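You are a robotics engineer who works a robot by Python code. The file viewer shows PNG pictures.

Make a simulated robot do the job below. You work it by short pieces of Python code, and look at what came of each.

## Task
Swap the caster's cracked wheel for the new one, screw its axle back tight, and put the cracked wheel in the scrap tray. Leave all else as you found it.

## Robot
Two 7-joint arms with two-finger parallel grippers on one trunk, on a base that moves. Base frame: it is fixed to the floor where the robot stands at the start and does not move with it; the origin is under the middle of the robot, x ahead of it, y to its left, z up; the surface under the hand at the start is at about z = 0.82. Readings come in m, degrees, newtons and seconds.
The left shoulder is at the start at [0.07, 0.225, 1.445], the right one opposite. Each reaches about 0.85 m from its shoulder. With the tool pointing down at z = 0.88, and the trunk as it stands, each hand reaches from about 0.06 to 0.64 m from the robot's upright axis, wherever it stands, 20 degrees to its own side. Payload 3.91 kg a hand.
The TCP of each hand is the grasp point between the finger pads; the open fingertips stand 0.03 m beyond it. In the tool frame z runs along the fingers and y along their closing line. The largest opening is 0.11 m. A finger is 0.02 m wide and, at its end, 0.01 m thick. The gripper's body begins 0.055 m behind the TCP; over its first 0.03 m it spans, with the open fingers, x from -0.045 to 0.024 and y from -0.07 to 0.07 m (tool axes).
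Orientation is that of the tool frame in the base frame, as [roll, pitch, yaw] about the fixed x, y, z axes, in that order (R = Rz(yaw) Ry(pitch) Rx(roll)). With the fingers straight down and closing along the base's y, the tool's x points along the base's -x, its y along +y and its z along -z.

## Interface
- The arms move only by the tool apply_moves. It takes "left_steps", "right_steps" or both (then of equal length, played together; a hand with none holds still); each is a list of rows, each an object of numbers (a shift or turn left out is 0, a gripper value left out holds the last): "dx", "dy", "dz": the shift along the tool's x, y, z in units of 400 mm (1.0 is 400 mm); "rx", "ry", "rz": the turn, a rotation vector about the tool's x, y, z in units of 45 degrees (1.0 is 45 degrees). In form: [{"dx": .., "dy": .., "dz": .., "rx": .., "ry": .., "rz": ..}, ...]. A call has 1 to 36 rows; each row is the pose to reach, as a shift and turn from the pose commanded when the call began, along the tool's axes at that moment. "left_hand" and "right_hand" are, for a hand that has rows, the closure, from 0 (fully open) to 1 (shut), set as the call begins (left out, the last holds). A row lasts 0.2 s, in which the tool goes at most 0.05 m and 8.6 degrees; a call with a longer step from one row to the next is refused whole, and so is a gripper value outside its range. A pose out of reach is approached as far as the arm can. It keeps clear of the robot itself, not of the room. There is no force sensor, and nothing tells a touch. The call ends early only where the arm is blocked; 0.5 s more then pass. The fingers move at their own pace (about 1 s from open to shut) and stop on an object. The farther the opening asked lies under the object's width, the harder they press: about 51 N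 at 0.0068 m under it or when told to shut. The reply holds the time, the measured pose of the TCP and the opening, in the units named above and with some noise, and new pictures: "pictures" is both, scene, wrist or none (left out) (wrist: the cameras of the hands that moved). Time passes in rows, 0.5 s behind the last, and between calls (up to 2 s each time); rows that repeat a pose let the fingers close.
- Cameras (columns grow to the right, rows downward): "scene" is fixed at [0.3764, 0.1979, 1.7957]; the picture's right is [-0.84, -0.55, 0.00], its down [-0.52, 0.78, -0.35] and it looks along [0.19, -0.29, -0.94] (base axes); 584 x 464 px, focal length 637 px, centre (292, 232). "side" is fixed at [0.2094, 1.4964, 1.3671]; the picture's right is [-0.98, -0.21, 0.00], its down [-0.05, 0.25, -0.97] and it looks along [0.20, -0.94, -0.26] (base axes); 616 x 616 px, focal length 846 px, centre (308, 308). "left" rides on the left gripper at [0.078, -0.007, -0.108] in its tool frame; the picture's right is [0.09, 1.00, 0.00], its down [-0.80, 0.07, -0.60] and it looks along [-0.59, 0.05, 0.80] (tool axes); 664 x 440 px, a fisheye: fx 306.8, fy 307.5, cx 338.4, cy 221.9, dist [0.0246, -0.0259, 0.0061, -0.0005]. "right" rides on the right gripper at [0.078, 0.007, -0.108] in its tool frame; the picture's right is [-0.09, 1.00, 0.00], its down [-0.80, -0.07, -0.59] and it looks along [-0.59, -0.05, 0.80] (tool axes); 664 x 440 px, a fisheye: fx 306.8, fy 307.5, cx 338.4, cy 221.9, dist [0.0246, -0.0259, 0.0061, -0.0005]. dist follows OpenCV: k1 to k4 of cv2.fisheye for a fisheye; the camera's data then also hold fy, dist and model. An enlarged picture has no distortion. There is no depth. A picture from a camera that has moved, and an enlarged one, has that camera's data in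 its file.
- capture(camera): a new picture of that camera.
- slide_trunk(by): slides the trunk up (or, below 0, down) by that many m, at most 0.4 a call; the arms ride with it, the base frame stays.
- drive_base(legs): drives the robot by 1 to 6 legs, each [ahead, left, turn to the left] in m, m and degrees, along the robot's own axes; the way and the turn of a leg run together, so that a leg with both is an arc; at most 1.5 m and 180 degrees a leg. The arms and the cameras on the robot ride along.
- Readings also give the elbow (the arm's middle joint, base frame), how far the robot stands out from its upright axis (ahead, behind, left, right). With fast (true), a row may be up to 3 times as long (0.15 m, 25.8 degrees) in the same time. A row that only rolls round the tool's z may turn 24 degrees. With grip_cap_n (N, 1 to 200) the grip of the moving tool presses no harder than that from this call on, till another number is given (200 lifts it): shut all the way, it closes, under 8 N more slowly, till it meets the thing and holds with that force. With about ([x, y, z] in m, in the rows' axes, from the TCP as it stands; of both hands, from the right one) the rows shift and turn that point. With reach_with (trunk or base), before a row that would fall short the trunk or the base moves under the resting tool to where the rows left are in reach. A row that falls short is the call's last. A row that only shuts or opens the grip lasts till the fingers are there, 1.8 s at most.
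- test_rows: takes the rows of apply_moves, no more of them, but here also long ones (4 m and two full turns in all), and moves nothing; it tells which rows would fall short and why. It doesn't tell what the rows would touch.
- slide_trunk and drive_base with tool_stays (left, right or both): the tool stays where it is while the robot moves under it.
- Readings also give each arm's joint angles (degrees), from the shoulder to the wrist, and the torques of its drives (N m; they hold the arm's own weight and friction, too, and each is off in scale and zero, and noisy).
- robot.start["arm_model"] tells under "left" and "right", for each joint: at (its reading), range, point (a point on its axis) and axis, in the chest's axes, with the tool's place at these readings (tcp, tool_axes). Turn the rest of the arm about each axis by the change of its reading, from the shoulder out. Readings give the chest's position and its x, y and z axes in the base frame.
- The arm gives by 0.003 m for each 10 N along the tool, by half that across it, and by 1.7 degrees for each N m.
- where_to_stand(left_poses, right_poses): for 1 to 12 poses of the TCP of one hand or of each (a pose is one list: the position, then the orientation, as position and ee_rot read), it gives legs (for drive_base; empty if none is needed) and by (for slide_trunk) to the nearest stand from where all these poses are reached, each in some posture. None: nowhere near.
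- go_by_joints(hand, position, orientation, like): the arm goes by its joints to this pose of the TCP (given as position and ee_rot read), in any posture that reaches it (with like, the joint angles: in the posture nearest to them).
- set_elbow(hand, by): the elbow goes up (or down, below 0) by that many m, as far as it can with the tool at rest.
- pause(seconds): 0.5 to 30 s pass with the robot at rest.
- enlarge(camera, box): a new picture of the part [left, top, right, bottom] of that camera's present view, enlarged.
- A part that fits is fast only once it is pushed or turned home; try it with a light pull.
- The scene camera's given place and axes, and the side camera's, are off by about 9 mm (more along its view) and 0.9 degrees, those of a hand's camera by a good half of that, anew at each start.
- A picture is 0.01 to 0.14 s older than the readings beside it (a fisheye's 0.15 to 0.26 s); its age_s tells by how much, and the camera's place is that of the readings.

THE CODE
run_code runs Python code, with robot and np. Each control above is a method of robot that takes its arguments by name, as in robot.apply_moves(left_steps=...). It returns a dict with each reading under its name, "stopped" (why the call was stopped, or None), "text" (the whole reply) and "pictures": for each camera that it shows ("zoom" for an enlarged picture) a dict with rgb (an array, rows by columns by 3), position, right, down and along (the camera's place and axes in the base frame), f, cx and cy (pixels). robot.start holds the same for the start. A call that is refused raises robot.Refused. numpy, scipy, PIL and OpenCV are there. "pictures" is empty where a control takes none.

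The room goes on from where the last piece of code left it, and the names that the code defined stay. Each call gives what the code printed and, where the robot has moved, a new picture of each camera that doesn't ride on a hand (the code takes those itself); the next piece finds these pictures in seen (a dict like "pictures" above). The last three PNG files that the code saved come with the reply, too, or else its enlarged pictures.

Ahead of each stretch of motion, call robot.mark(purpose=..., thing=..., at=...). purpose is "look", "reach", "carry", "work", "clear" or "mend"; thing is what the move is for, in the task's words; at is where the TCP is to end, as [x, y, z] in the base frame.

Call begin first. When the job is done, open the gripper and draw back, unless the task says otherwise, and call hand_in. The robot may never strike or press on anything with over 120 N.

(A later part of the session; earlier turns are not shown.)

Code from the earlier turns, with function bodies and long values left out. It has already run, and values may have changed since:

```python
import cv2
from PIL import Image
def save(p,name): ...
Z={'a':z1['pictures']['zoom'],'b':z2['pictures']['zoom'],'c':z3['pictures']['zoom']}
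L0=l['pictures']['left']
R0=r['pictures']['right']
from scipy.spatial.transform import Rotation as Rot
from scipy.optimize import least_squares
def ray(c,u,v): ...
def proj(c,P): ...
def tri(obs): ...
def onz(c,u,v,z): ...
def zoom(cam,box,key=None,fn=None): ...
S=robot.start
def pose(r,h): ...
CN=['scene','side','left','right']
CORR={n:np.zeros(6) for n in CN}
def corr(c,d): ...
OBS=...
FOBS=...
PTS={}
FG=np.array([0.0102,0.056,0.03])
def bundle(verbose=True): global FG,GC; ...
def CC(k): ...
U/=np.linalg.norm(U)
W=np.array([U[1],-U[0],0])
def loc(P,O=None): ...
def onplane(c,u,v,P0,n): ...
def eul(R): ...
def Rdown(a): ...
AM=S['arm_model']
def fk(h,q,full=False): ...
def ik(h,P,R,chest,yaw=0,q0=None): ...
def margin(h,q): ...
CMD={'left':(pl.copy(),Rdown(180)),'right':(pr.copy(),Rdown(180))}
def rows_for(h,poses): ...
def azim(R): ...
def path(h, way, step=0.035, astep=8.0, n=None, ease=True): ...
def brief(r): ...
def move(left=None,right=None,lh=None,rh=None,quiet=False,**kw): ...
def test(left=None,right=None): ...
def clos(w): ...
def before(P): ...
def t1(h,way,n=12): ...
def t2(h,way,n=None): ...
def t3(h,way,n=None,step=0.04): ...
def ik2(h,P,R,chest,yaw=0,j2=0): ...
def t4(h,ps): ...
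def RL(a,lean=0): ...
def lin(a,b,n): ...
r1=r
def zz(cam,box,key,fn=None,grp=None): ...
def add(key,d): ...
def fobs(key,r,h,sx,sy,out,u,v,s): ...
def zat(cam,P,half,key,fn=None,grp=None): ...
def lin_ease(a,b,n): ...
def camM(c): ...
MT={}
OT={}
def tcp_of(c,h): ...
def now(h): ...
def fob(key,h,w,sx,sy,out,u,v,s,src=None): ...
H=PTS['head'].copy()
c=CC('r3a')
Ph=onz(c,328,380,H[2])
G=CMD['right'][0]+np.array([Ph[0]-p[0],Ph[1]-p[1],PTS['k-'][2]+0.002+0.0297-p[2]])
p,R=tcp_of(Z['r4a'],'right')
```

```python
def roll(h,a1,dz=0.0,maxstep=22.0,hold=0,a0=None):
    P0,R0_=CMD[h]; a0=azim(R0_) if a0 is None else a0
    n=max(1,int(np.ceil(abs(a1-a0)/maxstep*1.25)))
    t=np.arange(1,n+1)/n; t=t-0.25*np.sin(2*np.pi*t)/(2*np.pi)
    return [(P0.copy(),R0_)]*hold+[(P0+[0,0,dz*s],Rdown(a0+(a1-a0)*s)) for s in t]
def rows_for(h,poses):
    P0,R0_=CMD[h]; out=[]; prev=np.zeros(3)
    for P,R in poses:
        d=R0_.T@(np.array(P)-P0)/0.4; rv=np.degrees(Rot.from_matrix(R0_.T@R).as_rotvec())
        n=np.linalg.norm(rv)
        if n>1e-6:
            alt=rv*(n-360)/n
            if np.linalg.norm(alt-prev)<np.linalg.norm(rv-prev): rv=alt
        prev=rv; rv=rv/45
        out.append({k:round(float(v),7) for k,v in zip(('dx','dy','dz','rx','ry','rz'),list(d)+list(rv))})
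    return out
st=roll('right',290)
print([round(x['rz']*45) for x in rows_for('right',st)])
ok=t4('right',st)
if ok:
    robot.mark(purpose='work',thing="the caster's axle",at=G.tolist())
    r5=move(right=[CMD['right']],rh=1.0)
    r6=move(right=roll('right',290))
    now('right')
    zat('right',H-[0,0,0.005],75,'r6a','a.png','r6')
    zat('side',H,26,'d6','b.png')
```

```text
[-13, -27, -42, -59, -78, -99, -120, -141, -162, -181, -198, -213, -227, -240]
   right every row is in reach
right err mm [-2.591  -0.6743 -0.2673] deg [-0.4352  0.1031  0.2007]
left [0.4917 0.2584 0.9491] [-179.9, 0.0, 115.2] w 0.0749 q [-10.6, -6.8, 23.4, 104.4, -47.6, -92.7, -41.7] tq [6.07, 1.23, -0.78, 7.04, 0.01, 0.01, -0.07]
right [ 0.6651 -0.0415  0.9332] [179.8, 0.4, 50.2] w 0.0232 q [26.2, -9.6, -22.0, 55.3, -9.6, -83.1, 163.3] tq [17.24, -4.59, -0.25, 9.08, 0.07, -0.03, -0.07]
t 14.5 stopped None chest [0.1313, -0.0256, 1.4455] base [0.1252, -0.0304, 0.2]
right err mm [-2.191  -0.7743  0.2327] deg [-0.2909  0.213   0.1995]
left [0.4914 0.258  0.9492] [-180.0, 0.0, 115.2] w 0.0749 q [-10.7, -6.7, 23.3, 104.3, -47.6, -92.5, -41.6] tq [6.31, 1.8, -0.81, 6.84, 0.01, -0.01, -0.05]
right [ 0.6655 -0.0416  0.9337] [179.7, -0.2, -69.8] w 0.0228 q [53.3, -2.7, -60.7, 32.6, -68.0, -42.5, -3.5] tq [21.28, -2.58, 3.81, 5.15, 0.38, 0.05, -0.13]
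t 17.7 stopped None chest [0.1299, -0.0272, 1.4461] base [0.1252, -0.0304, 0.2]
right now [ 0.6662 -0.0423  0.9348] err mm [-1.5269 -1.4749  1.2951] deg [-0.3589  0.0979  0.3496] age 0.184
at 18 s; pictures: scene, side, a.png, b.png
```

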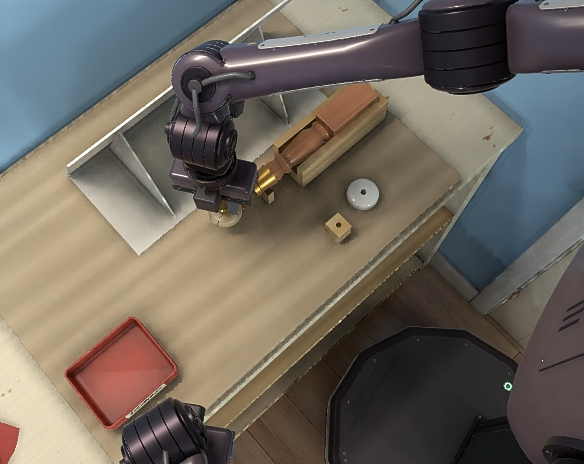

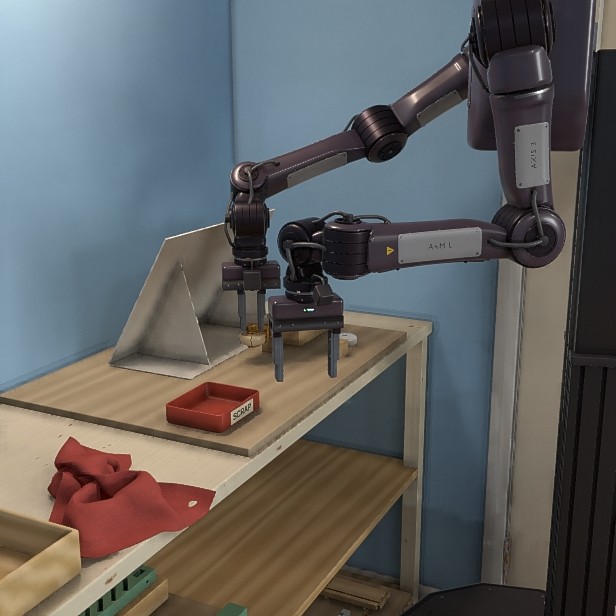

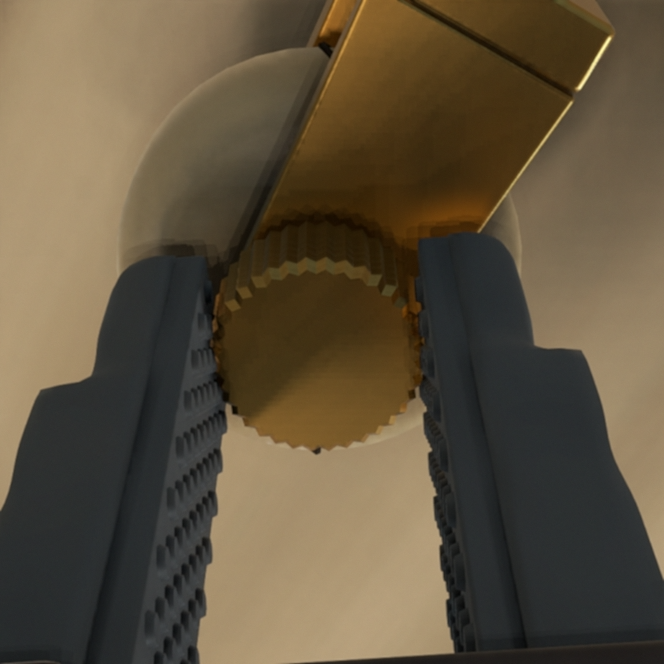

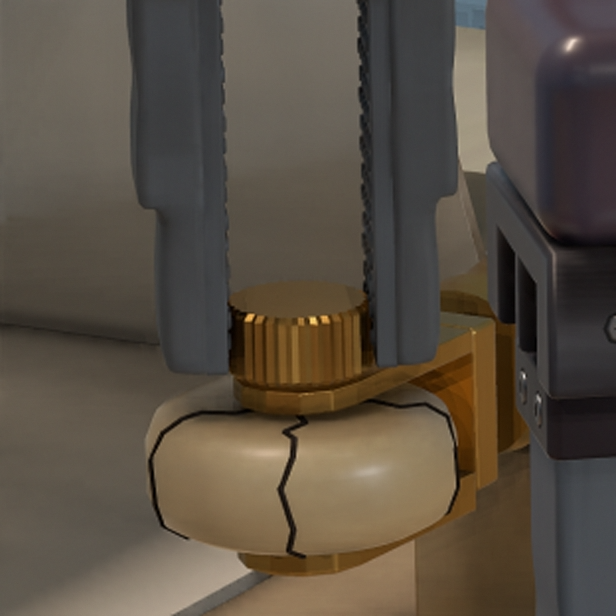

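```python
def joints_world(r,h):
    _,_,pts,axs=fk(h,r[h+'_joint angles'],True); A=np.array(r['chest axes']).T
    return np.array(r['chest position'])+pts@A.T
for P in joints_world(r6,'right')[3:]: print(loc(P))
def gray(k): return cv2.cvtColor(np.asarray(Z[k]['rgb']).astype(np.uint8),cv2.COLOR_RGB2GRAY).astype(np.float32)
def match(k0,box,k1,m=60):
    a=gray(k0)[box[1]:box[3],box[0]:box[2]]; b=gray(k1)
    ox=Z[k1]['cx']-Z[k0]['cx']; oy=Z[k1]['cy']-Z[k0]['cy']
    x0=int(max(0,box[0]+ox-m)); y0=int(max(0,box[1]+oy-m))
    s=cv2.matchTemplate(b[y0:int(box[3]+oy+m),x0:int(box[2]+ox+m)],a,cv2.TM_CCOEFF_NORMED)
    j,i=np.unravel_index(s.argmax(),s.shape)
    def sub(a,b,c): return 0.5*(a-c)/(a-2*b+c)
    dx=sub(*s[j,i-1:i+2]) if 0<i<s.shape[1]-1 else 0; dy=sub(*s[j-1:j+2,i]) if 0<j<s.shape[0]-1 else 0
    return np.array([x0+i+dx-box[0]-ox,y0+j+dy-box[1]-oy,s.max()])
print('wheel',match('d4',(250,430,340,575),'d6'),'head',match('d4',(245,300,315,345),'d6'))
```

```text
[-226.2758 -172.5886 1275.851 ]
[ -41.4514   24.4798 1182.9001]
[   1.6334   -1.5391 1127.3382]
[   1.2643   -1.4582 1072.3389]
wheel [-5.8348  0.7906  0.9896] head [ 5.4735 -3.7698  0.4321]
at 18 s; pictures: none, as the robot has not moved
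```

```python
def stroke(a_from,a_to,shift=(0,0,0),rel=0.035):
    P=CMD['right'][0]+np.array(shift)
    ps=[(P,CMD['right'][1])]
    ra=move(right=ps,rh=clos(rel),quiet=True)
    back=roll('right',a_from)
    if not t4('right',back): return None
    rb=move(right=back,quiet=True); print('back',rb['right_position'],rb['right_ee_rot'],rb['right_joint angles'],rb['right_joint torques'][-1])
    st=roll('right',a_to)
    if not t4('right',st): return None
    rc=move(right=[CMD['right']],rh=1.0,quiet=True)
    rd=move(right=st,quiet=True); print('done',rd['right_position'],rd['right_ee_rot'],rd['right_grip_width'],rd['right_joint angles'],rd['right_joint torques'],rd['t'])
    return rd
robot.mark(purpose='work',thing="the caster's axle",at=G.tolist())
r7=stroke(50,290,shift=(-0.0007,0,0))
zat('right',H-[0,0,0.005],75,'r7a','a.png','r7')
zat('side',H,26,'d7','b.png')
print('wheel',match('d4',(250,430,340,575),'d7'),'head',match('d6',(245,285,355,330),'d7'))
```

```text
right every row is in reach
back [0.6646, -0.0419, 0.9327] [-179.9, 0.1, 50.3] [26.0, -9.5, -21.5, 55.6, -10.8, -83.0, 164.1] -0.12
   right every row is in reach
done [0.6649, -0.0407, 0.9341] [-180.0, -0.1, -69.5] 0.023 [53.3, -2.2, -61.8, 33.5, -68.1, -41.7, -2.7] [20.34, -1.87, 3.8, 4.42, 0.15, -0.19, -0.13] 25.7
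wheel [0.1727 0.7082 0.9887] head [ 4.2505 -4.8992  0.9667]
at 26 s; pictures: scene, side, a.png, b.png
```

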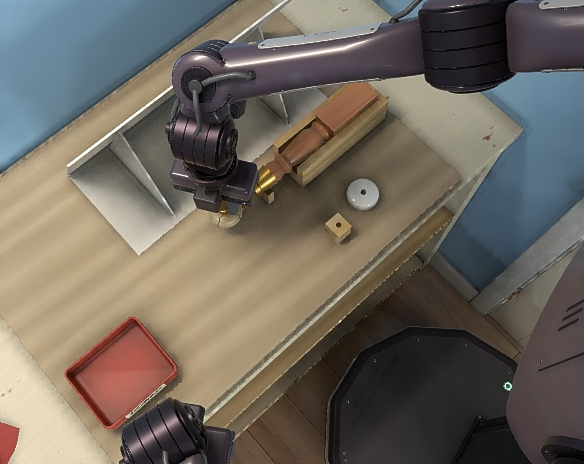

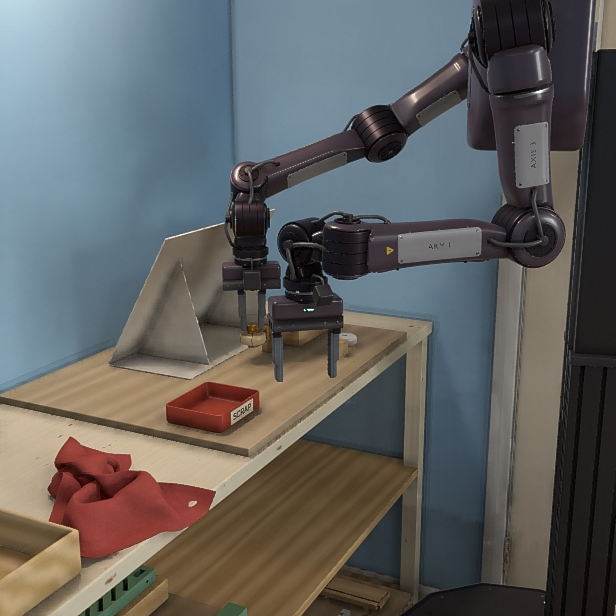

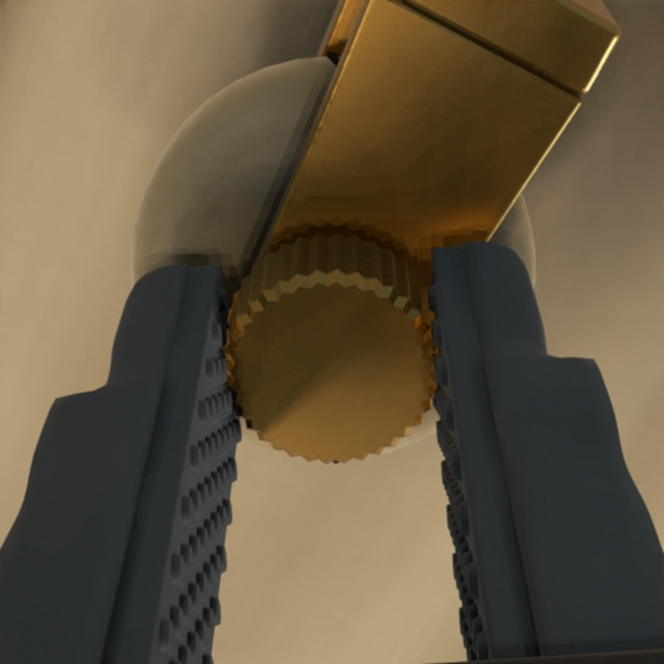

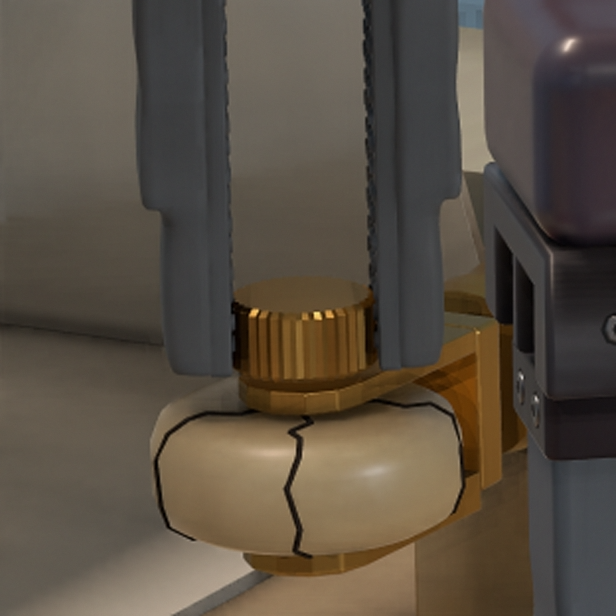

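```python
robot.mark(purpose='work',thing="the caster's axle",at=G.tolist())
r8=stroke(50,290)
zat('right',H-[0,0,0.005],75,'r8a',None,'r8')
zat('side',H,26,'d8','b.png')
print('wheel',match('d4',(250,430,340,575),'d8'),'head',match('d6',(245,285,355,330),'d8'))
```

```text
right every row is in reach
back [0.6662, -0.0421, 0.9326] [-179.8, 0.3, 49.9] [26.1, -10.0, -21.4, 55.3, -8.5, -83.1, 162.0] -0.14
   right every row is in reach
done [0.6651, -0.0414, 0.9332] [179.8, 0.2, -69.8] 0.0231 [53.8, -2.3, -62.4, 33.1, -68.6, -40.8, -1.8] [21.53, -2.41, 4.33, 5.26, 0.08, -0.14, -0.14] 33.7
wheel [-4.416  -0.1782  0.9825] head [  2.799  -10.982    0.9369]
at 34 s; pictures: scene, side, b.png
```

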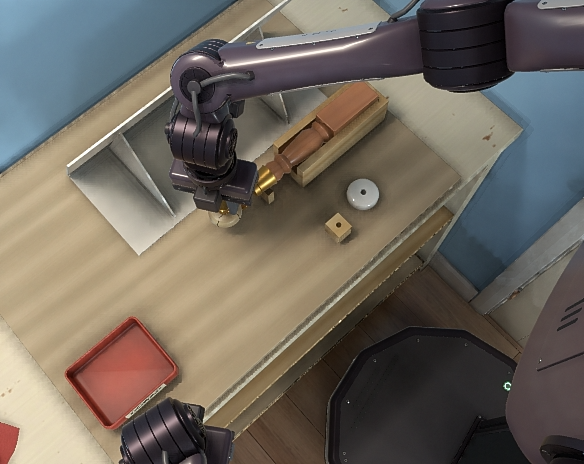

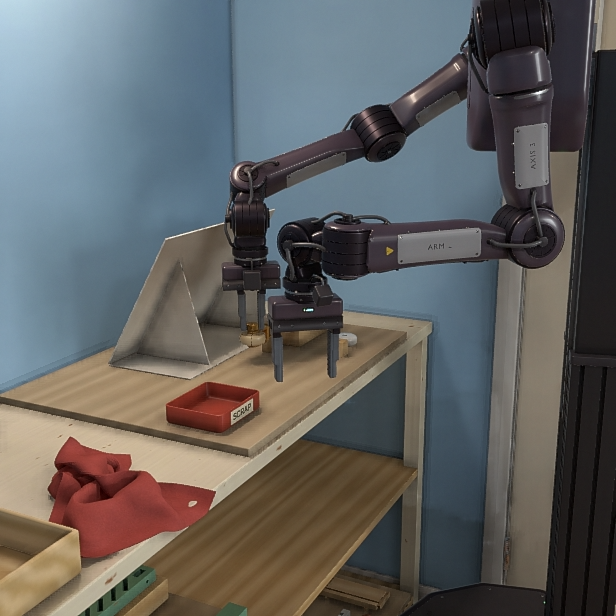

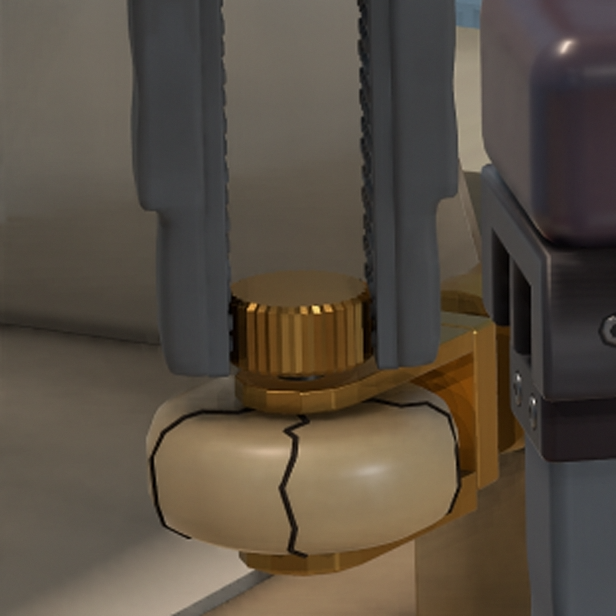

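```python
robot.mark(purpose='work',thing="the caster's axle",at=G.tolist())
r9=stroke(50,290)
zat('right',H-[0,0,0.005],75,'r9a',None,'r9')
zat('side',H,26,'d9','b.png')
print('wheel',match('d4',(250,430,340,575),'d9'),'head',match('d6',(245,285,355,330),'d9'))
```

```text
right every row is in reach
back [0.6653, -0.0427, 0.9326] [180.0, 0.2, 49.8] [26.1, -9.7, -21.7, 55.3, -9.5, -82.9, 163.4] -0.13
   right every row is in reach
done [0.6657, -0.0411, 0.9345] [180.0, 0.1, -69.9] 0.0229 [52.8, -2.1, -60.6, 33.8, -67.9, -42.5, -3.0] [21.96, -1.78, 4.26, 3.79, -0.34, -0.53, -0.12] 42.1
wheel [-1.7523  0.717   0.9915] head [  5.6881 -15.0704   0.9419]
at 42 s; pictures: scene, side, b.png
```

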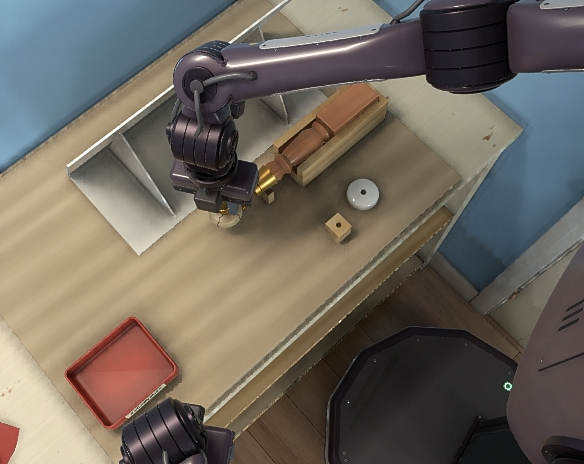

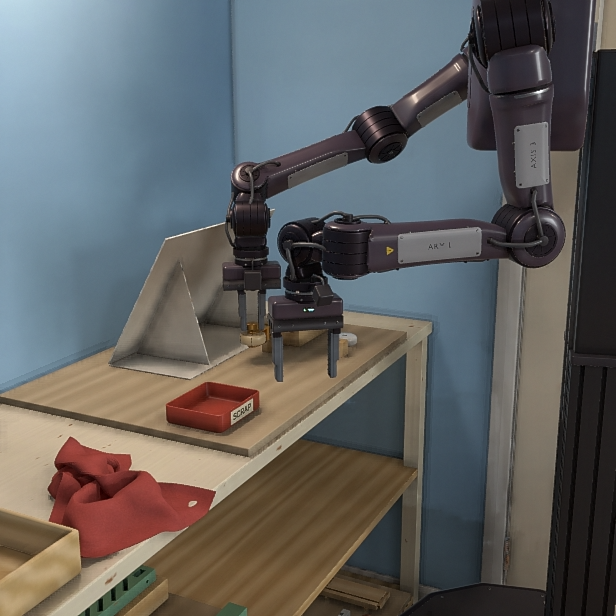

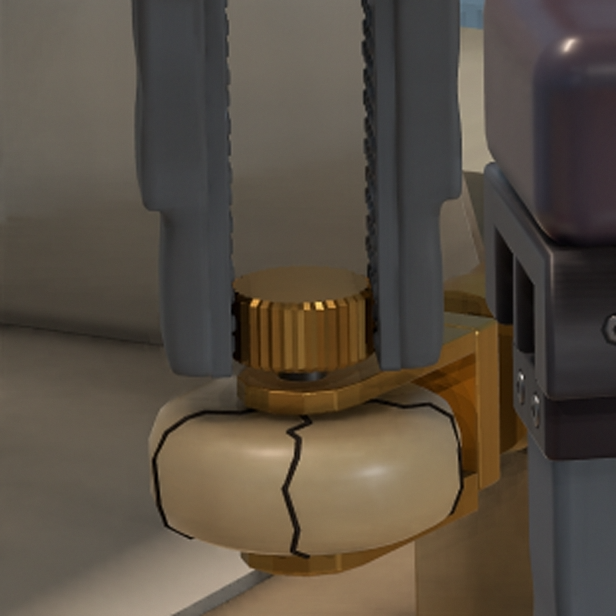

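```python
robot.mark(purpose='work',thing="the caster's axle",at=G.tolist())
r10=stroke(50,290,shift=(0,0,0.0008))
zat('right',H-[0,0,0.005],75,'r10a','a.png','r10')
zat('side',H,26,'d10','b.png')
print('wheel',match('d4',(250,430,340,575),'d10'),'head',match('d6',(245,285,355,330),'d10'))
```

```text
right every row is in reach
back [0.6641, -0.0411, 0.9353] [-180.0, 0.2, 50.1] [25.7, -9.9, -21.8, 56.3, -7.8, -83.6, 161.7] -0.11
   right every row is in reach
done [0.6663, -0.0431, 0.9349] [179.8, -0.2, -69.4] 0.0229 [53.1, -2.1, -60.6, 33.9, -68.7, -42.8, -2.8] [20.02, -4.01, 3.78, 4.63, 0.05, 0.15, -0.13] 50.7
wheel [1.9904 4.4903 0.9852] head [  8.886  -16.3283   0.8915]
at 51 s; pictures: scene, side, a.png, b.png
```

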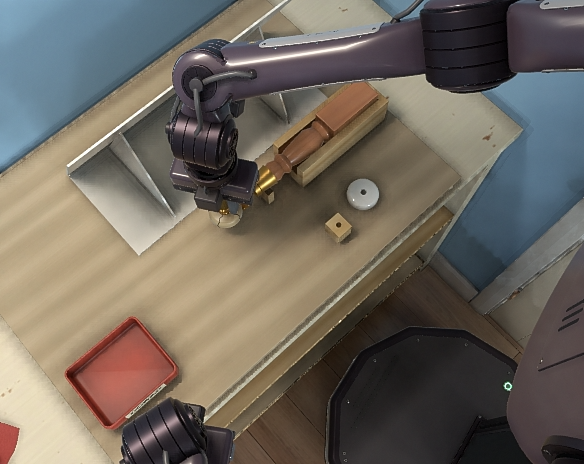

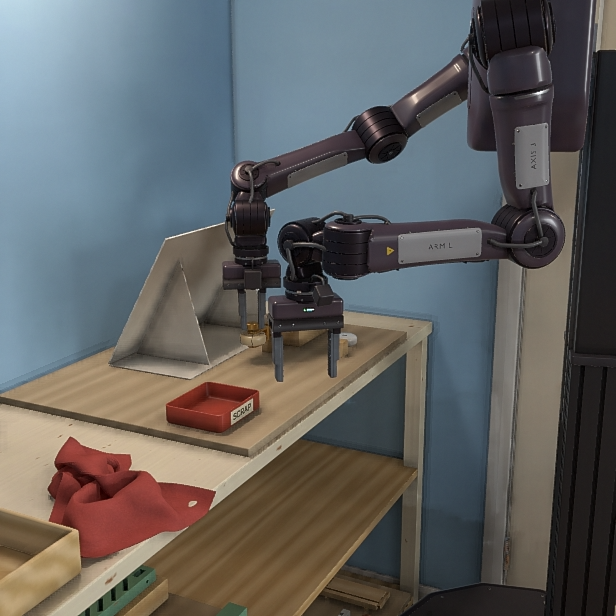

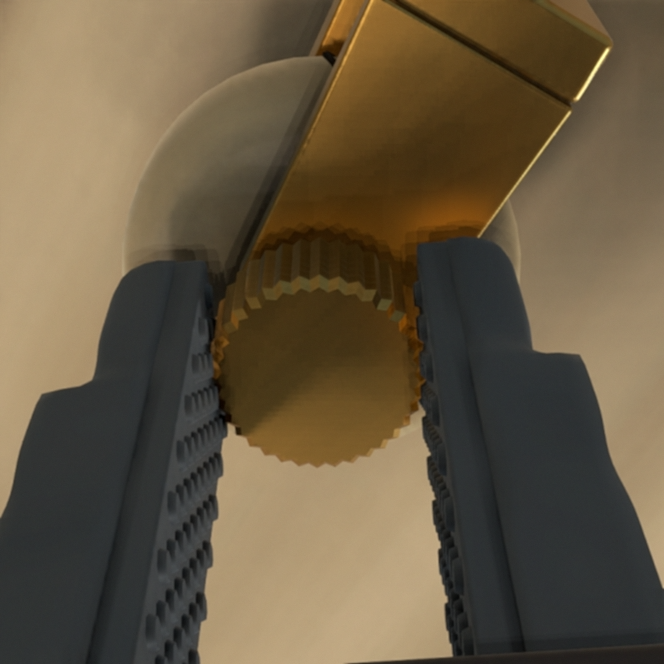

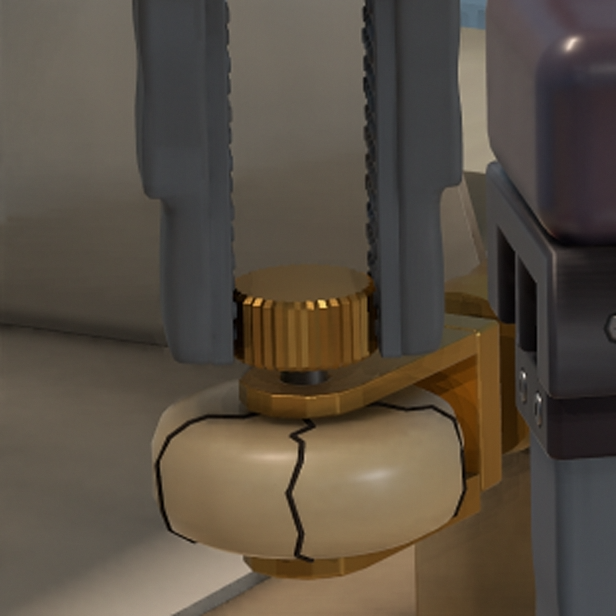

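```python
for k in ('d7','d8','d9','d10'):
    print(k,'bridge',match('d6',(455,380,510,500),k),'topplate',match('d6',(245,390,370,412),k,20),'wheel',match('d6',(250,430,340,530),k),'low',match('d6',(235,556,350,585),k,20),'head',match('d6',(245,285,355,330),k),'post',match('d6',(400,540,450,600),k,20))
im=np.hstack([np.asarray(Z[k]['rgb'])[240:600,130:520] for k in ('d9','d10')]); Image.fromarray(im.astype(np.uint8)).resize((1560,720),Image.LANCZOS).save('a.png')
print(Z['d9']['cx'],Z['d9']['cy'],Z['d10']['cx'],Z['d10']['cy'])
```

```text
d7 bridge [ 4.8923 -0.0908  0.9538] topplate [4.8197 0.0655 0.9778] wheel [ 6.0166 -0.205   0.9954] low [ 3.8947 -0.5891  0.9563] head [ 4.2505 -4.8992  0.9667] post [-0.039   2.5108  0.9934]
d8 bridge [ 1.0574 -0.3075  0.9765] topplate [ 1.0513 -1.131   0.9133] wheel [ 1.3943 -1.0559  0.9827] low [ 0.9928 -0.6497  0.9919] head [  2.799  -10.982    0.9369] post [-0.0238 -0.0401  0.9975]
d9 bridge [ 3.384  -0.0191  0.9589] topplate [ 2.9981 -0.4473  0.9312] wheel [4.1531 0.0049 0.9954] low [ 2.1808 -0.57    0.9838] head [  5.6881 -15.0704   0.9419] post [0.0523 1.3938 0.9951]
d10 bridge [5.8507 1.5022 0.9086] topplate [5.5559 2.8993 0.925 ] wheel [7.8629 3.8075 0.9939] low [4.8122 2.6396 0.8929] head [  8.886  -16.3283   0.8915] post [0.036  4.9662 0.9926]
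959.5 106.6 959.5 106.6
at 51 s; pictures: a.png
```

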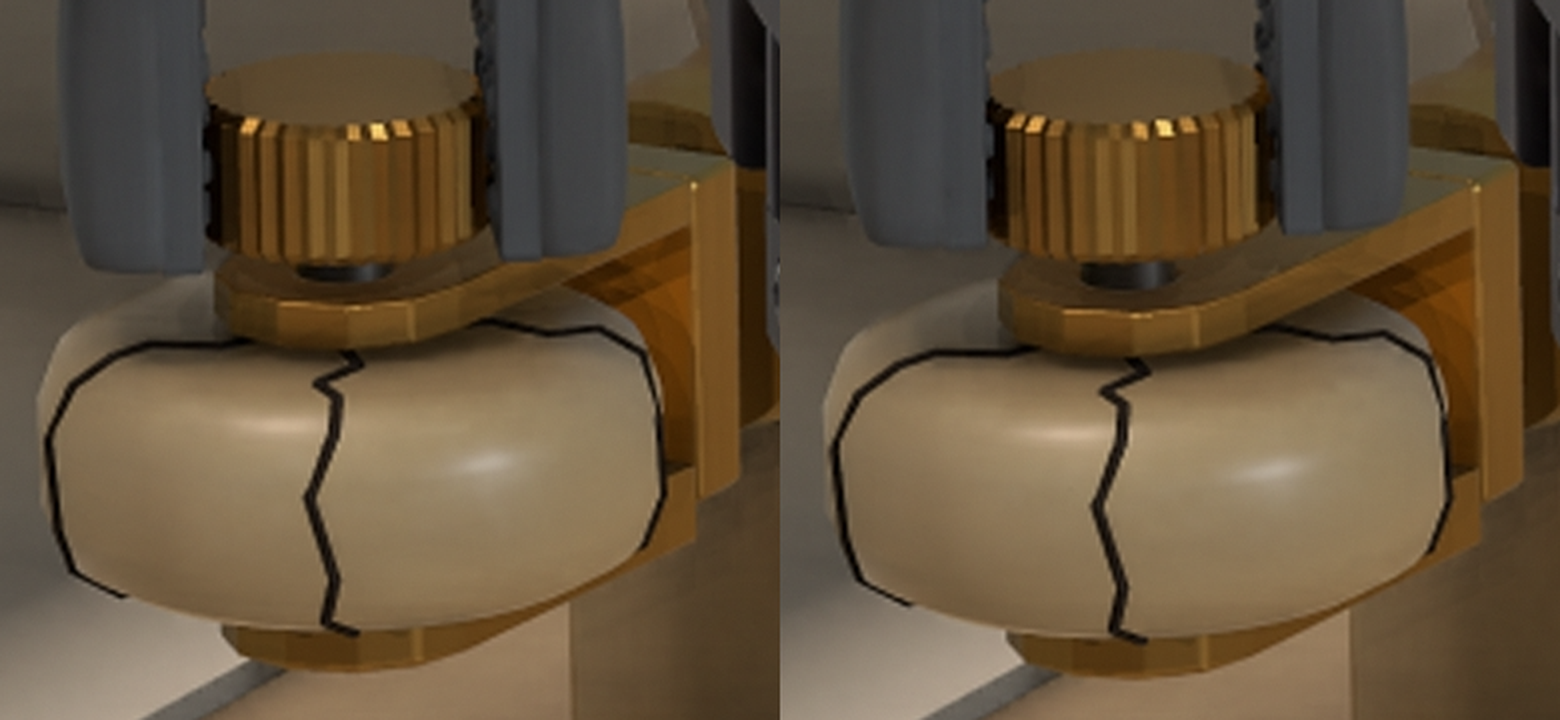

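```python
G10=CMD['right'][0].copy()
robot.mark(purpose='work',thing="the caster's axle",at=(G10+[0,0,0.0025]).tolist())
r11=move(right=[(G10+[0,0,0.0025],Rdown(290))])
zat('side',H,26,'d11','b.png')
k='d11'
print(k,'bridge',match('d6',(455,380,510,500),k),'topplate',match('d6',(245,390,370,412),k,20),'wheel',match('d6',(250,430,340,530),k),'head',match('d6',(245,285,355,330),k))
```

```text
right err mm [-1.691  -2.3743 -0.5673] deg [-0.163   0.153   0.4998]
left [0.492  0.2579 0.9491] [-179.9, -0.1, 115.2] w 0.0749 q [-10.6, -7.0, 23.5, 104.5, -47.7, -92.8, -41.8] tq [6.0, 0.99, -0.43, 7.48, -0.07, -0.09, -0.13]
right [ 0.6653 -0.0432  0.9362] [179.8, -0.1, -69.5] w 0.0229 q [53.0, -1.8, -60.5, 34.7, -69.0, -42.9, -2.3] tq [22.39, -4.22, 5.32, 6.05, -0.01, -0.07, -0.07]
t 51.0 stopped None chest [0.1318, -0.0286, 1.4448] base [0.1252, -0.0304, 0.2]
d11 bridge [5.6508 0.2466 0.8925] topplate [5.4209 0.7343 0.9175] wheel [7.6783 1.2558 0.9875] head [  9.1157 -18.6094   0.8663]
at 51 s; pictures: scene, side, b.png
```

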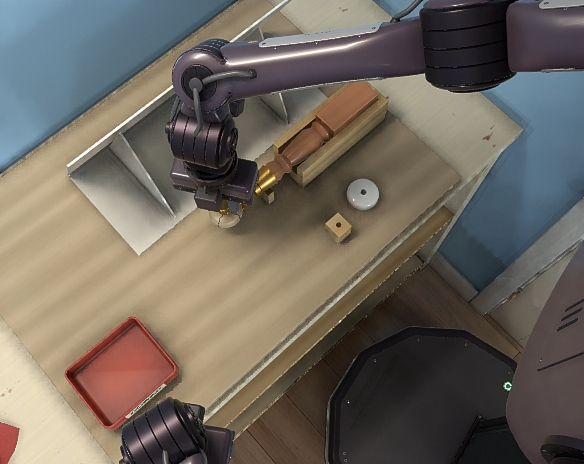

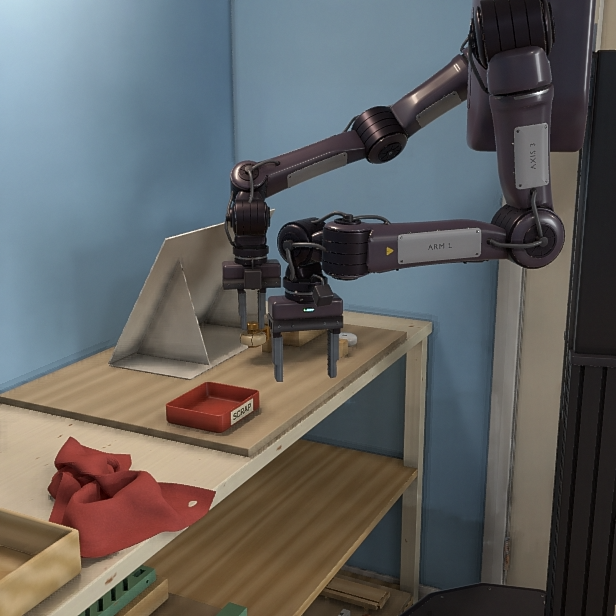

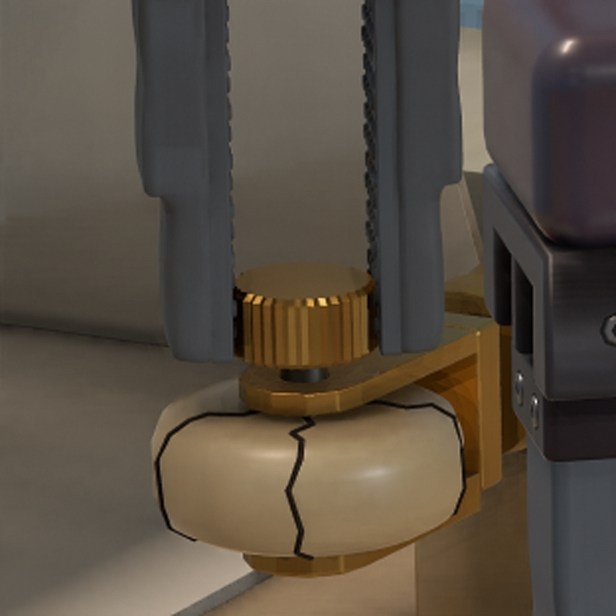

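```python
robot.mark(purpose='work',thing="the caster's axle",at=(G10+[0,0,0.0055]).tolist())
r12=move(right=[(G10+[0,0,0.0055],Rdown(290))]*2)
zat('side',H,26,'d12','b.png')
k='d12'
print(k,'bridge',match('d6',(455,380,510,500),k),'topplate',match('d6',(245,390,370,412),k,20),'wheel',match('d6',(250,430,340,530),k),'head',match('d6',(245,285,355,330),k))
```

```text
right err mm [-2.191  -1.8743 -2.6673] deg [-0.0689  0.1878  0.3   ]
left [0.492  0.2581 0.9486] [-179.9, -0.1, 115.2] w 0.0749 q [-10.7, -7.0, 23.6, 104.6, -47.7, -92.8, -41.8] tq [5.35, 0.83, -0.68, 7.48, -0.03, 0.05, -0.07]
right [ 0.6648 -0.0427  0.9371] [179.8, 0.0, -69.7] w 0.0229 q [52.8, -1.5, -60.4, 35.6, -69.5, -43.3, -1.5] tq [23.94, -4.68, 6.53, 7.35, 0.08, 0.18, -0.05]
t 51.5 stopped None chest [0.1323, -0.0292, 1.4444] base [0.1252, -0.0304, 0.2]
d12 bridge [ 6.9087 -7.4188  0.8347] topplate [ 7.107  -9.1027  0.8719] wheel [ 9.0569 -8.8005  0.988 ] head [ 10.5912 -28.8109   0.8742]
at 52 s; pictures: scene, side, b.png
```

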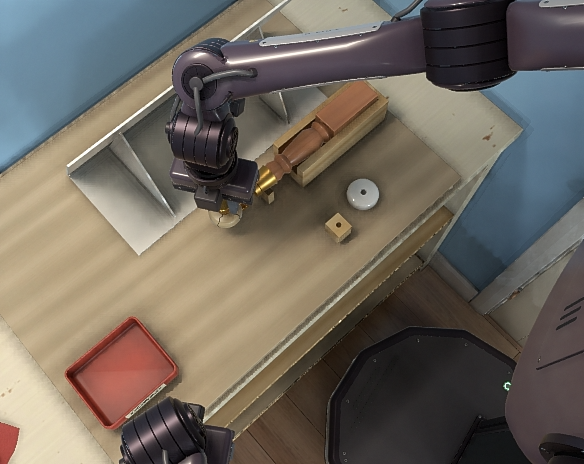

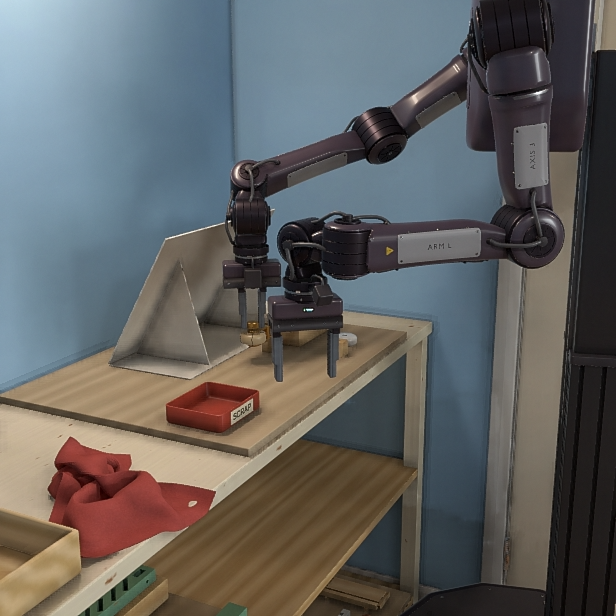

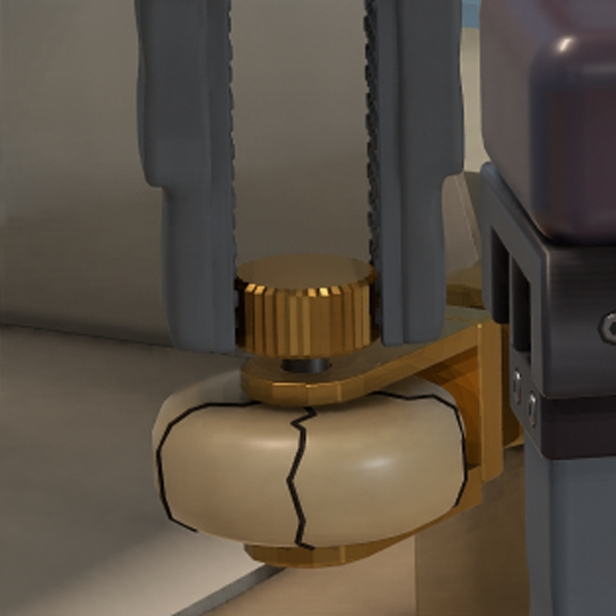

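```python
robot.mark(purpose='work',thing="the caster's axle",at=(G10+[0,0,0.001]).tolist())
move(right=[(G10+[0,0,0.001],Rdown(290))]*2,quiet=True)
r13=stroke(50,290)
zat('side',H,26,'d13','b.png')
k='d13'
print(k,'bridge',match('d6',(455,380,510,500),k),'topplate',match('d6',(245,390,370,412),k,20),'wheel',match('d6',(250,430,340,530),k),'head',match('d6',(245,285,355,330),k))
```

```text
right every row is in reach
back [0.6652, -0.0407, 0.9356] [-180.0, 0.2, 49.9] [25.9, -9.4, -21.6, 56.2, -11.6, -83.5, 165.1] -0.13
   right every row is in reach
done [0.6663, -0.042, 0.9376] [180.0, -0.1, -69.8] 0.0228 [53.2, -1.9, -61.1, 34.5, -68.9, -42.4, -2.0] [20.63, -2.66, 4.36, 4.3, 0.22, -0.08, -0.11] 60.3
d13 bridge [4.8235 0.2312 0.9308] topplate [ 4.9446 -0.5886  0.8897] wheel [6.2031 0.228  0.9935] head [ 10.5729 -25.2831   0.8434]
at 60 s; pictures: scene, side, b.png
```

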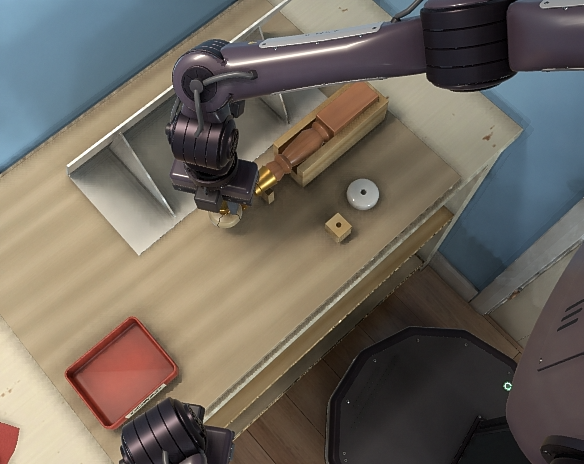

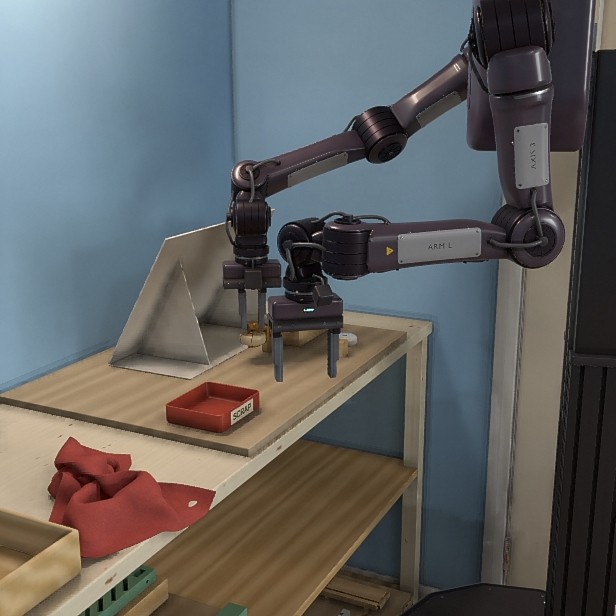

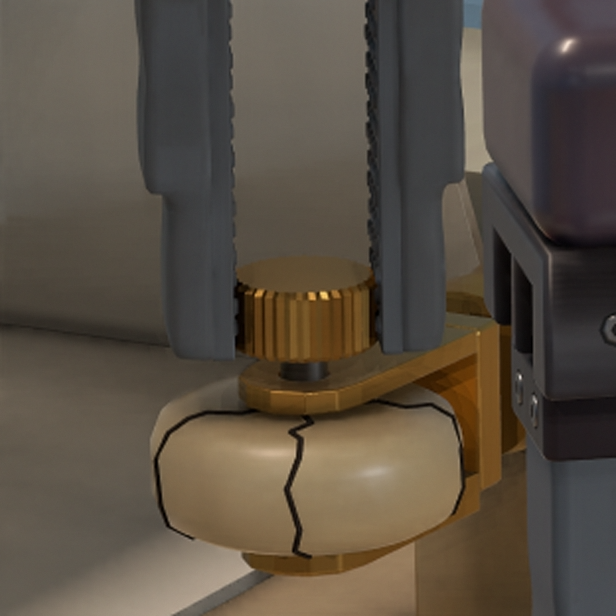

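```python
G13=CMD['right'][0].copy()
zat('right',H-[0,0,0.005],75,'r13a',None,'r13')
robot.mark(purpose='work',thing="the caster's axle",at=(G13+[0,0,0.005]).tolist())
r14=move(right=[(G13+[0,0,0.003],Rdown(290)),(G13+[0,0,0.005],Rdown(290))])
zat('side',H,26,'d14','b.png')
k='d14'
print(k,'bridge',match('d6',(455,380,510,500),k),'topplate',match('d6',(245,390,370,412),k,20),'wheel',match('d6',(250,430,340,530),k),'head',match('d13',(250,260,360,305),k))
```

```text
right err mm [-1.491  -0.7743  0.5327] deg [-0.   0.   0.2]
left [0.4916 0.2585 0.9485] [-179.9, -0.1, 115.2] w 0.0749 q [-10.7, -6.9, 23.5, 104.5, -47.7, -92.7, -41.7] tq [5.48, 0.87, -0.63, 7.38, -0.03, 0.05, -0.06]
right [ 0.6655 -0.0416  0.9408] [180.0, 0.0, -69.8] w 0.0228 q [53.1, -1.4, -60.9, 35.8, -69.7, -42.8, -0.9] tq [22.55, -3.08, 5.23, 4.79, 0.03, -0.12, -0.1]
t 60.9 stopped None chest [0.1319, -0.0279, 1.444] base [0.1252, -0.0304, 0.2]
d14 bridge [4.0366 0.1549 0.9626] topplate [ 4.7491 -0.9505  0.8811] wheel [ 5.2628 -0.2983  0.9855] head [ -2.729  -18.273    0.9577]
at 61 s; pictures: scene, side, b.png
```

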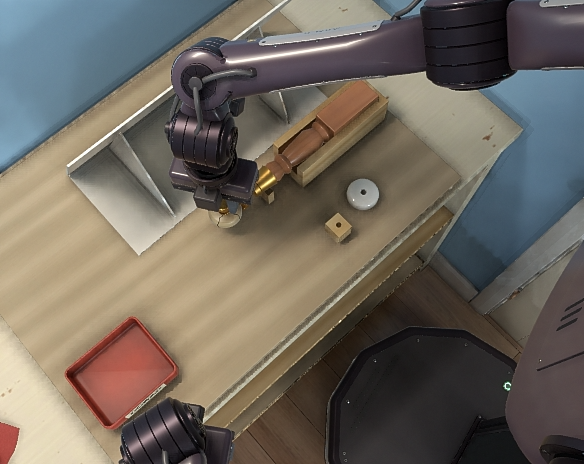

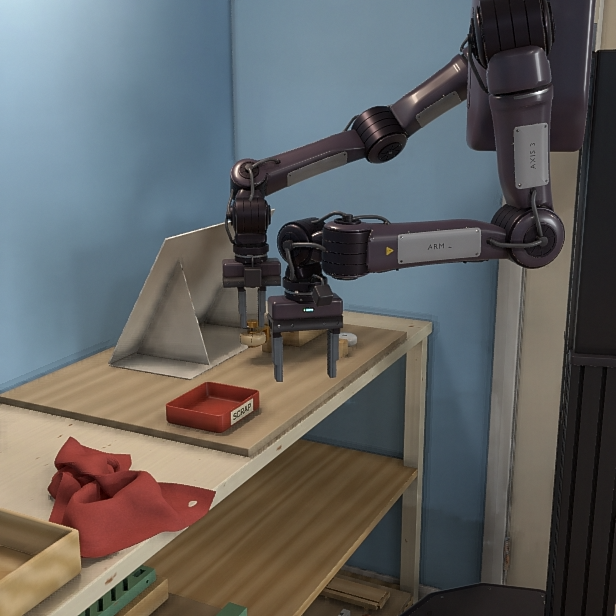

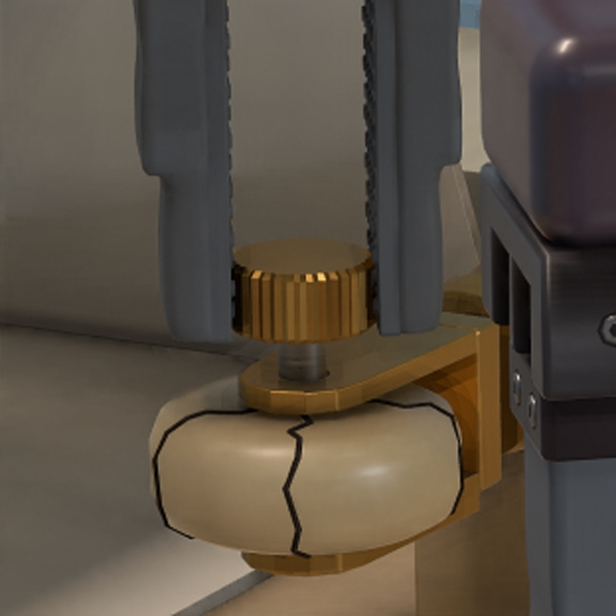

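```python
zat('right',H-[0,0,0.005],75,'r14a',None,'r14')
G14=CMD['right'][0].copy(); GUP=G14+[0,0,0.034]
ps=lin_ease((G14,290),(GUP,290),6)
if t4('right',ps):
    robot.mark(purpose='work',thing="the caster's axle",at=GUP.tolist())
    r15=move(right=ps)
    zat('side',H+[0,0,0.012],32,'d15','b.png')
    zat('right',H-[0,0,0.003],65,'r15a','a.png','r15')
```

```text
right every row is in reach
right err mm [-1.891  -0.6743  2.8327] deg [-0.   0.   0.2]
left [0.4916 0.2584 0.9485] [-179.9, -0.1, 115.2] w 0.0749 q [-10.7, -6.9, 23.5, 104.5, -47.7, -92.7, -41.7] tq [5.82, 1.41, -0.75, 7.28, -0.02, -0.02, -0.06]
right [ 0.6651 -0.0415  0.9771] [180.0, 0.0, -69.8] w 0.0228 q [54.2, 0.7, -58.4, 42.5, -77.6, -45.0, 6.2] tq [21.5, -2.78, 5.56, 5.05, 0.1, -0.05, -0.12]
t 62.7 stopped None chest [0.132, -0.0279, 1.444] base [0.1252, -0.0304, 0.2]
at 63 s; pictures: scene, side, b.png, a.png
```

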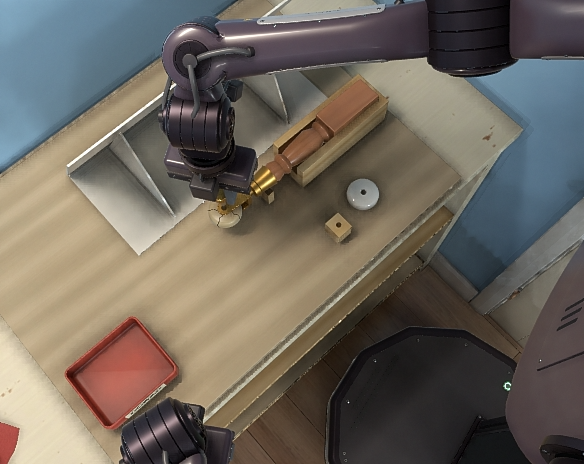

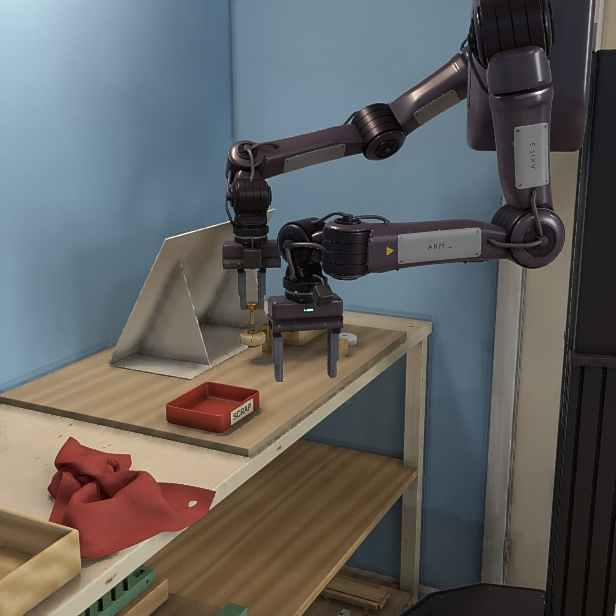

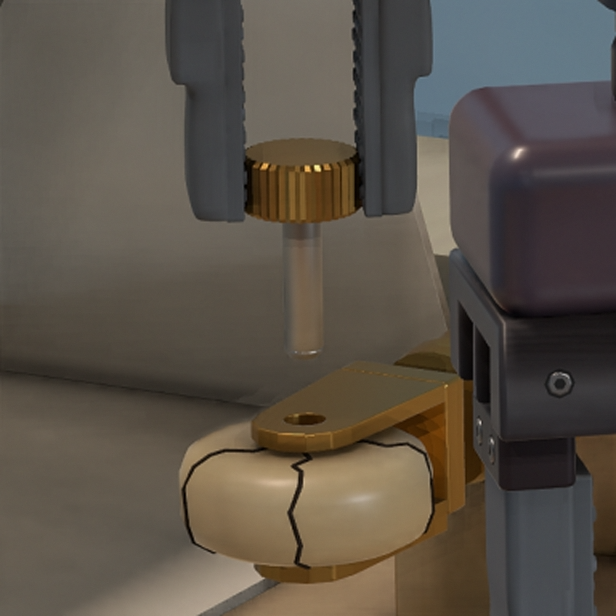

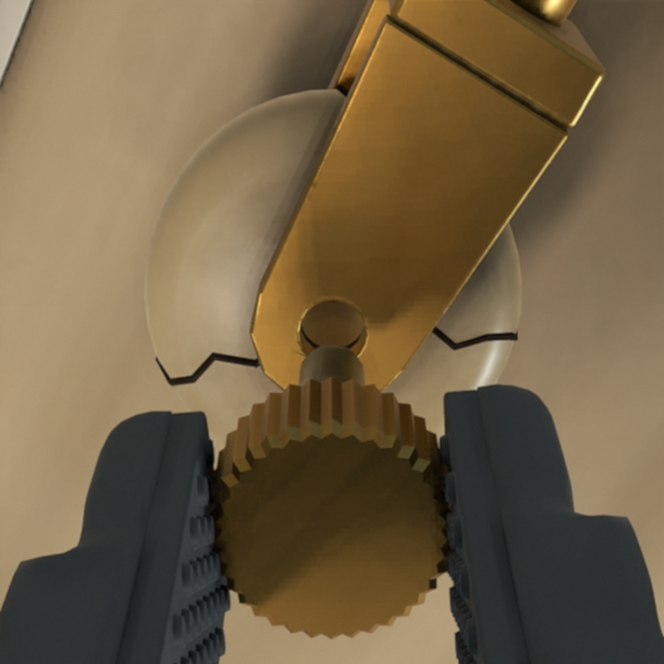

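```python
def ik5(h,P,R,chest,j5,q0):
    rg=np.array(AM[h]['range']); Pc=np.array(P)-chest
    def f(q):
        p,r=fk(h,q); return np.concatenate([(p-Pc)*1000,Rot.from_matrix(r@R.T).as_rotvec()*300,[(q[4]-j5)*0.5]])
    s=least_squares(f,np.clip(q0,rg[:,0]+3,rg[:,1]-3),bounds=(rg[:,0]+1,rg[:,1]-1))
    return s.x,np.linalg.norm(s.fun[:6]),fk(h,s.x,True)[2]+chest
ch=np.array([0.132,-0.028,1.4445])
PARK=H-0.01*W-0.28*U; PARK[2]=0.985; print(PARK)
for az in (290,250):
  q=np.array(r15['right_joint angles'])
  for j5 in (-82,-70,-50,-30,-10,10,30):
    q,e,pts=ik5('right',PARK,Rdown(az),ch,j5,q); print(az,np.round(q),round(e,1),'elbow',pts[3],'U',round(pts[3]@U,3),'j5 loc',loc(pts[4]))
print('wall U',np.array([0.3474,-0.4644,0])@U, onz(CC('S'),430,262,0)@U,onz(CC('S'),470,312,0)@U)
print(r15['right_elbow'])
```

```text
[ 0.5862 -0.3109  0.985 ]
290 [ 38.  47. -51.  84. -82. -32.   3.] 0.0 elbow [ 0.3425 -0.4597  1.283 ] U -0.362 j5 loc [-311.5876   13.6285 1238.7623]
290 [ 60.  52. -84.  87. -70. -17.  11.] 0.0 elbow [ 0.3725 -0.4755  1.3458] U -0.37 j5 loc [-295.4661    5.485  1246.7075]
290 [  90.   45. -130.   91.  -50.   -0.   26.] 0.0 elbow [ 0.4201 -0.454   1.4333] U -0.338 j5 loc [-280.2634   -9.6096 1249.9696]
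290 [  99.   38. -146.   93.  -39.    5.   33.] 0.5 elbow [ 0.4404 -0.4282  1.467 ] U -0.308 j5 loc [-277.6765  -16.3695 1249.4304]
290 [  99.   38. -146.   93.  -39.    5.   33.] 1.4 elbow [ 0.4402 -0.4285  1.4666] U -0.308 j5 loc [-278.2557  -16.4957 1248.9353]
290 [  99.   38. -146.   93.  -39.    5.   33.] 2.4 elbow [ 0.44   -0.4289  1.4663] U -0.309 j5 loc [-278.8394  -16.6241 1248.4357]
290 [  99.   38. -146.   93.  -39.    5.   33.] 3.4 elbow [ 0.4398 -0.4292  1.4659] U -0.309 j5 loc [-279.4278  -16.7547 1247.9314]
250 [ 38.  47. -51.  84. -82. -32.  43.] 0.0 elbow [ 0.3424 -0.4598  1.283 ] U -0.362 j5 loc [-311.5737   13.5673 1238.7619]
250 [ 60.  52. -84.  87. -70. -17.  51.] 0.0 elbow [ 0.3725 -0.4755  1.3458] U -0.37 j5 loc [-295.4589    5.4247 1246.7054]
250 [  90.   45. -130.   91.  -50.   -0.   66.] 0.0 elbow [ 0.4201 -0.454   1.4333] U -0.338 j5 loc [-280.2596   -9.667  1249.9695]
250 [  99.   38. -146.   93.  -39.    5.   73.] 0.5 elbow [ 0.4404 -0.4282  1.467 ] U -0.308 j5 loc [-277.6723  -16.4253 1249.4315]
250 [  99.   38. -146.   93.  -39.    5.   73.] 1.4 elbow [ 0.4402 -0.4285  1.4667] U -0.308 j5 loc [-278.2514  -16.5514 1248.9364]
250 [  99.   38. -146.   93.  -39.    5.   73.] 2.4 elbow [ 0.44   -0.4289  1.4663] U -0.309 j5 loc [-278.8351  -16.6798 1248.4366]
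250 [  99.   38. -146.   93.  -39.    5.   73.] 3.4 elbow [ 0.4397 -0.4292  1.4659] U -0.309 j5 loc [-279.4234  -16.8104 1247.9322]
wall U -0.365622702936793 -0.3773161138626088 -0.3533888690762785
[0.4459, -0.2401, 1.276]
at 63 s; pictures: none, as the robot has not moved
```

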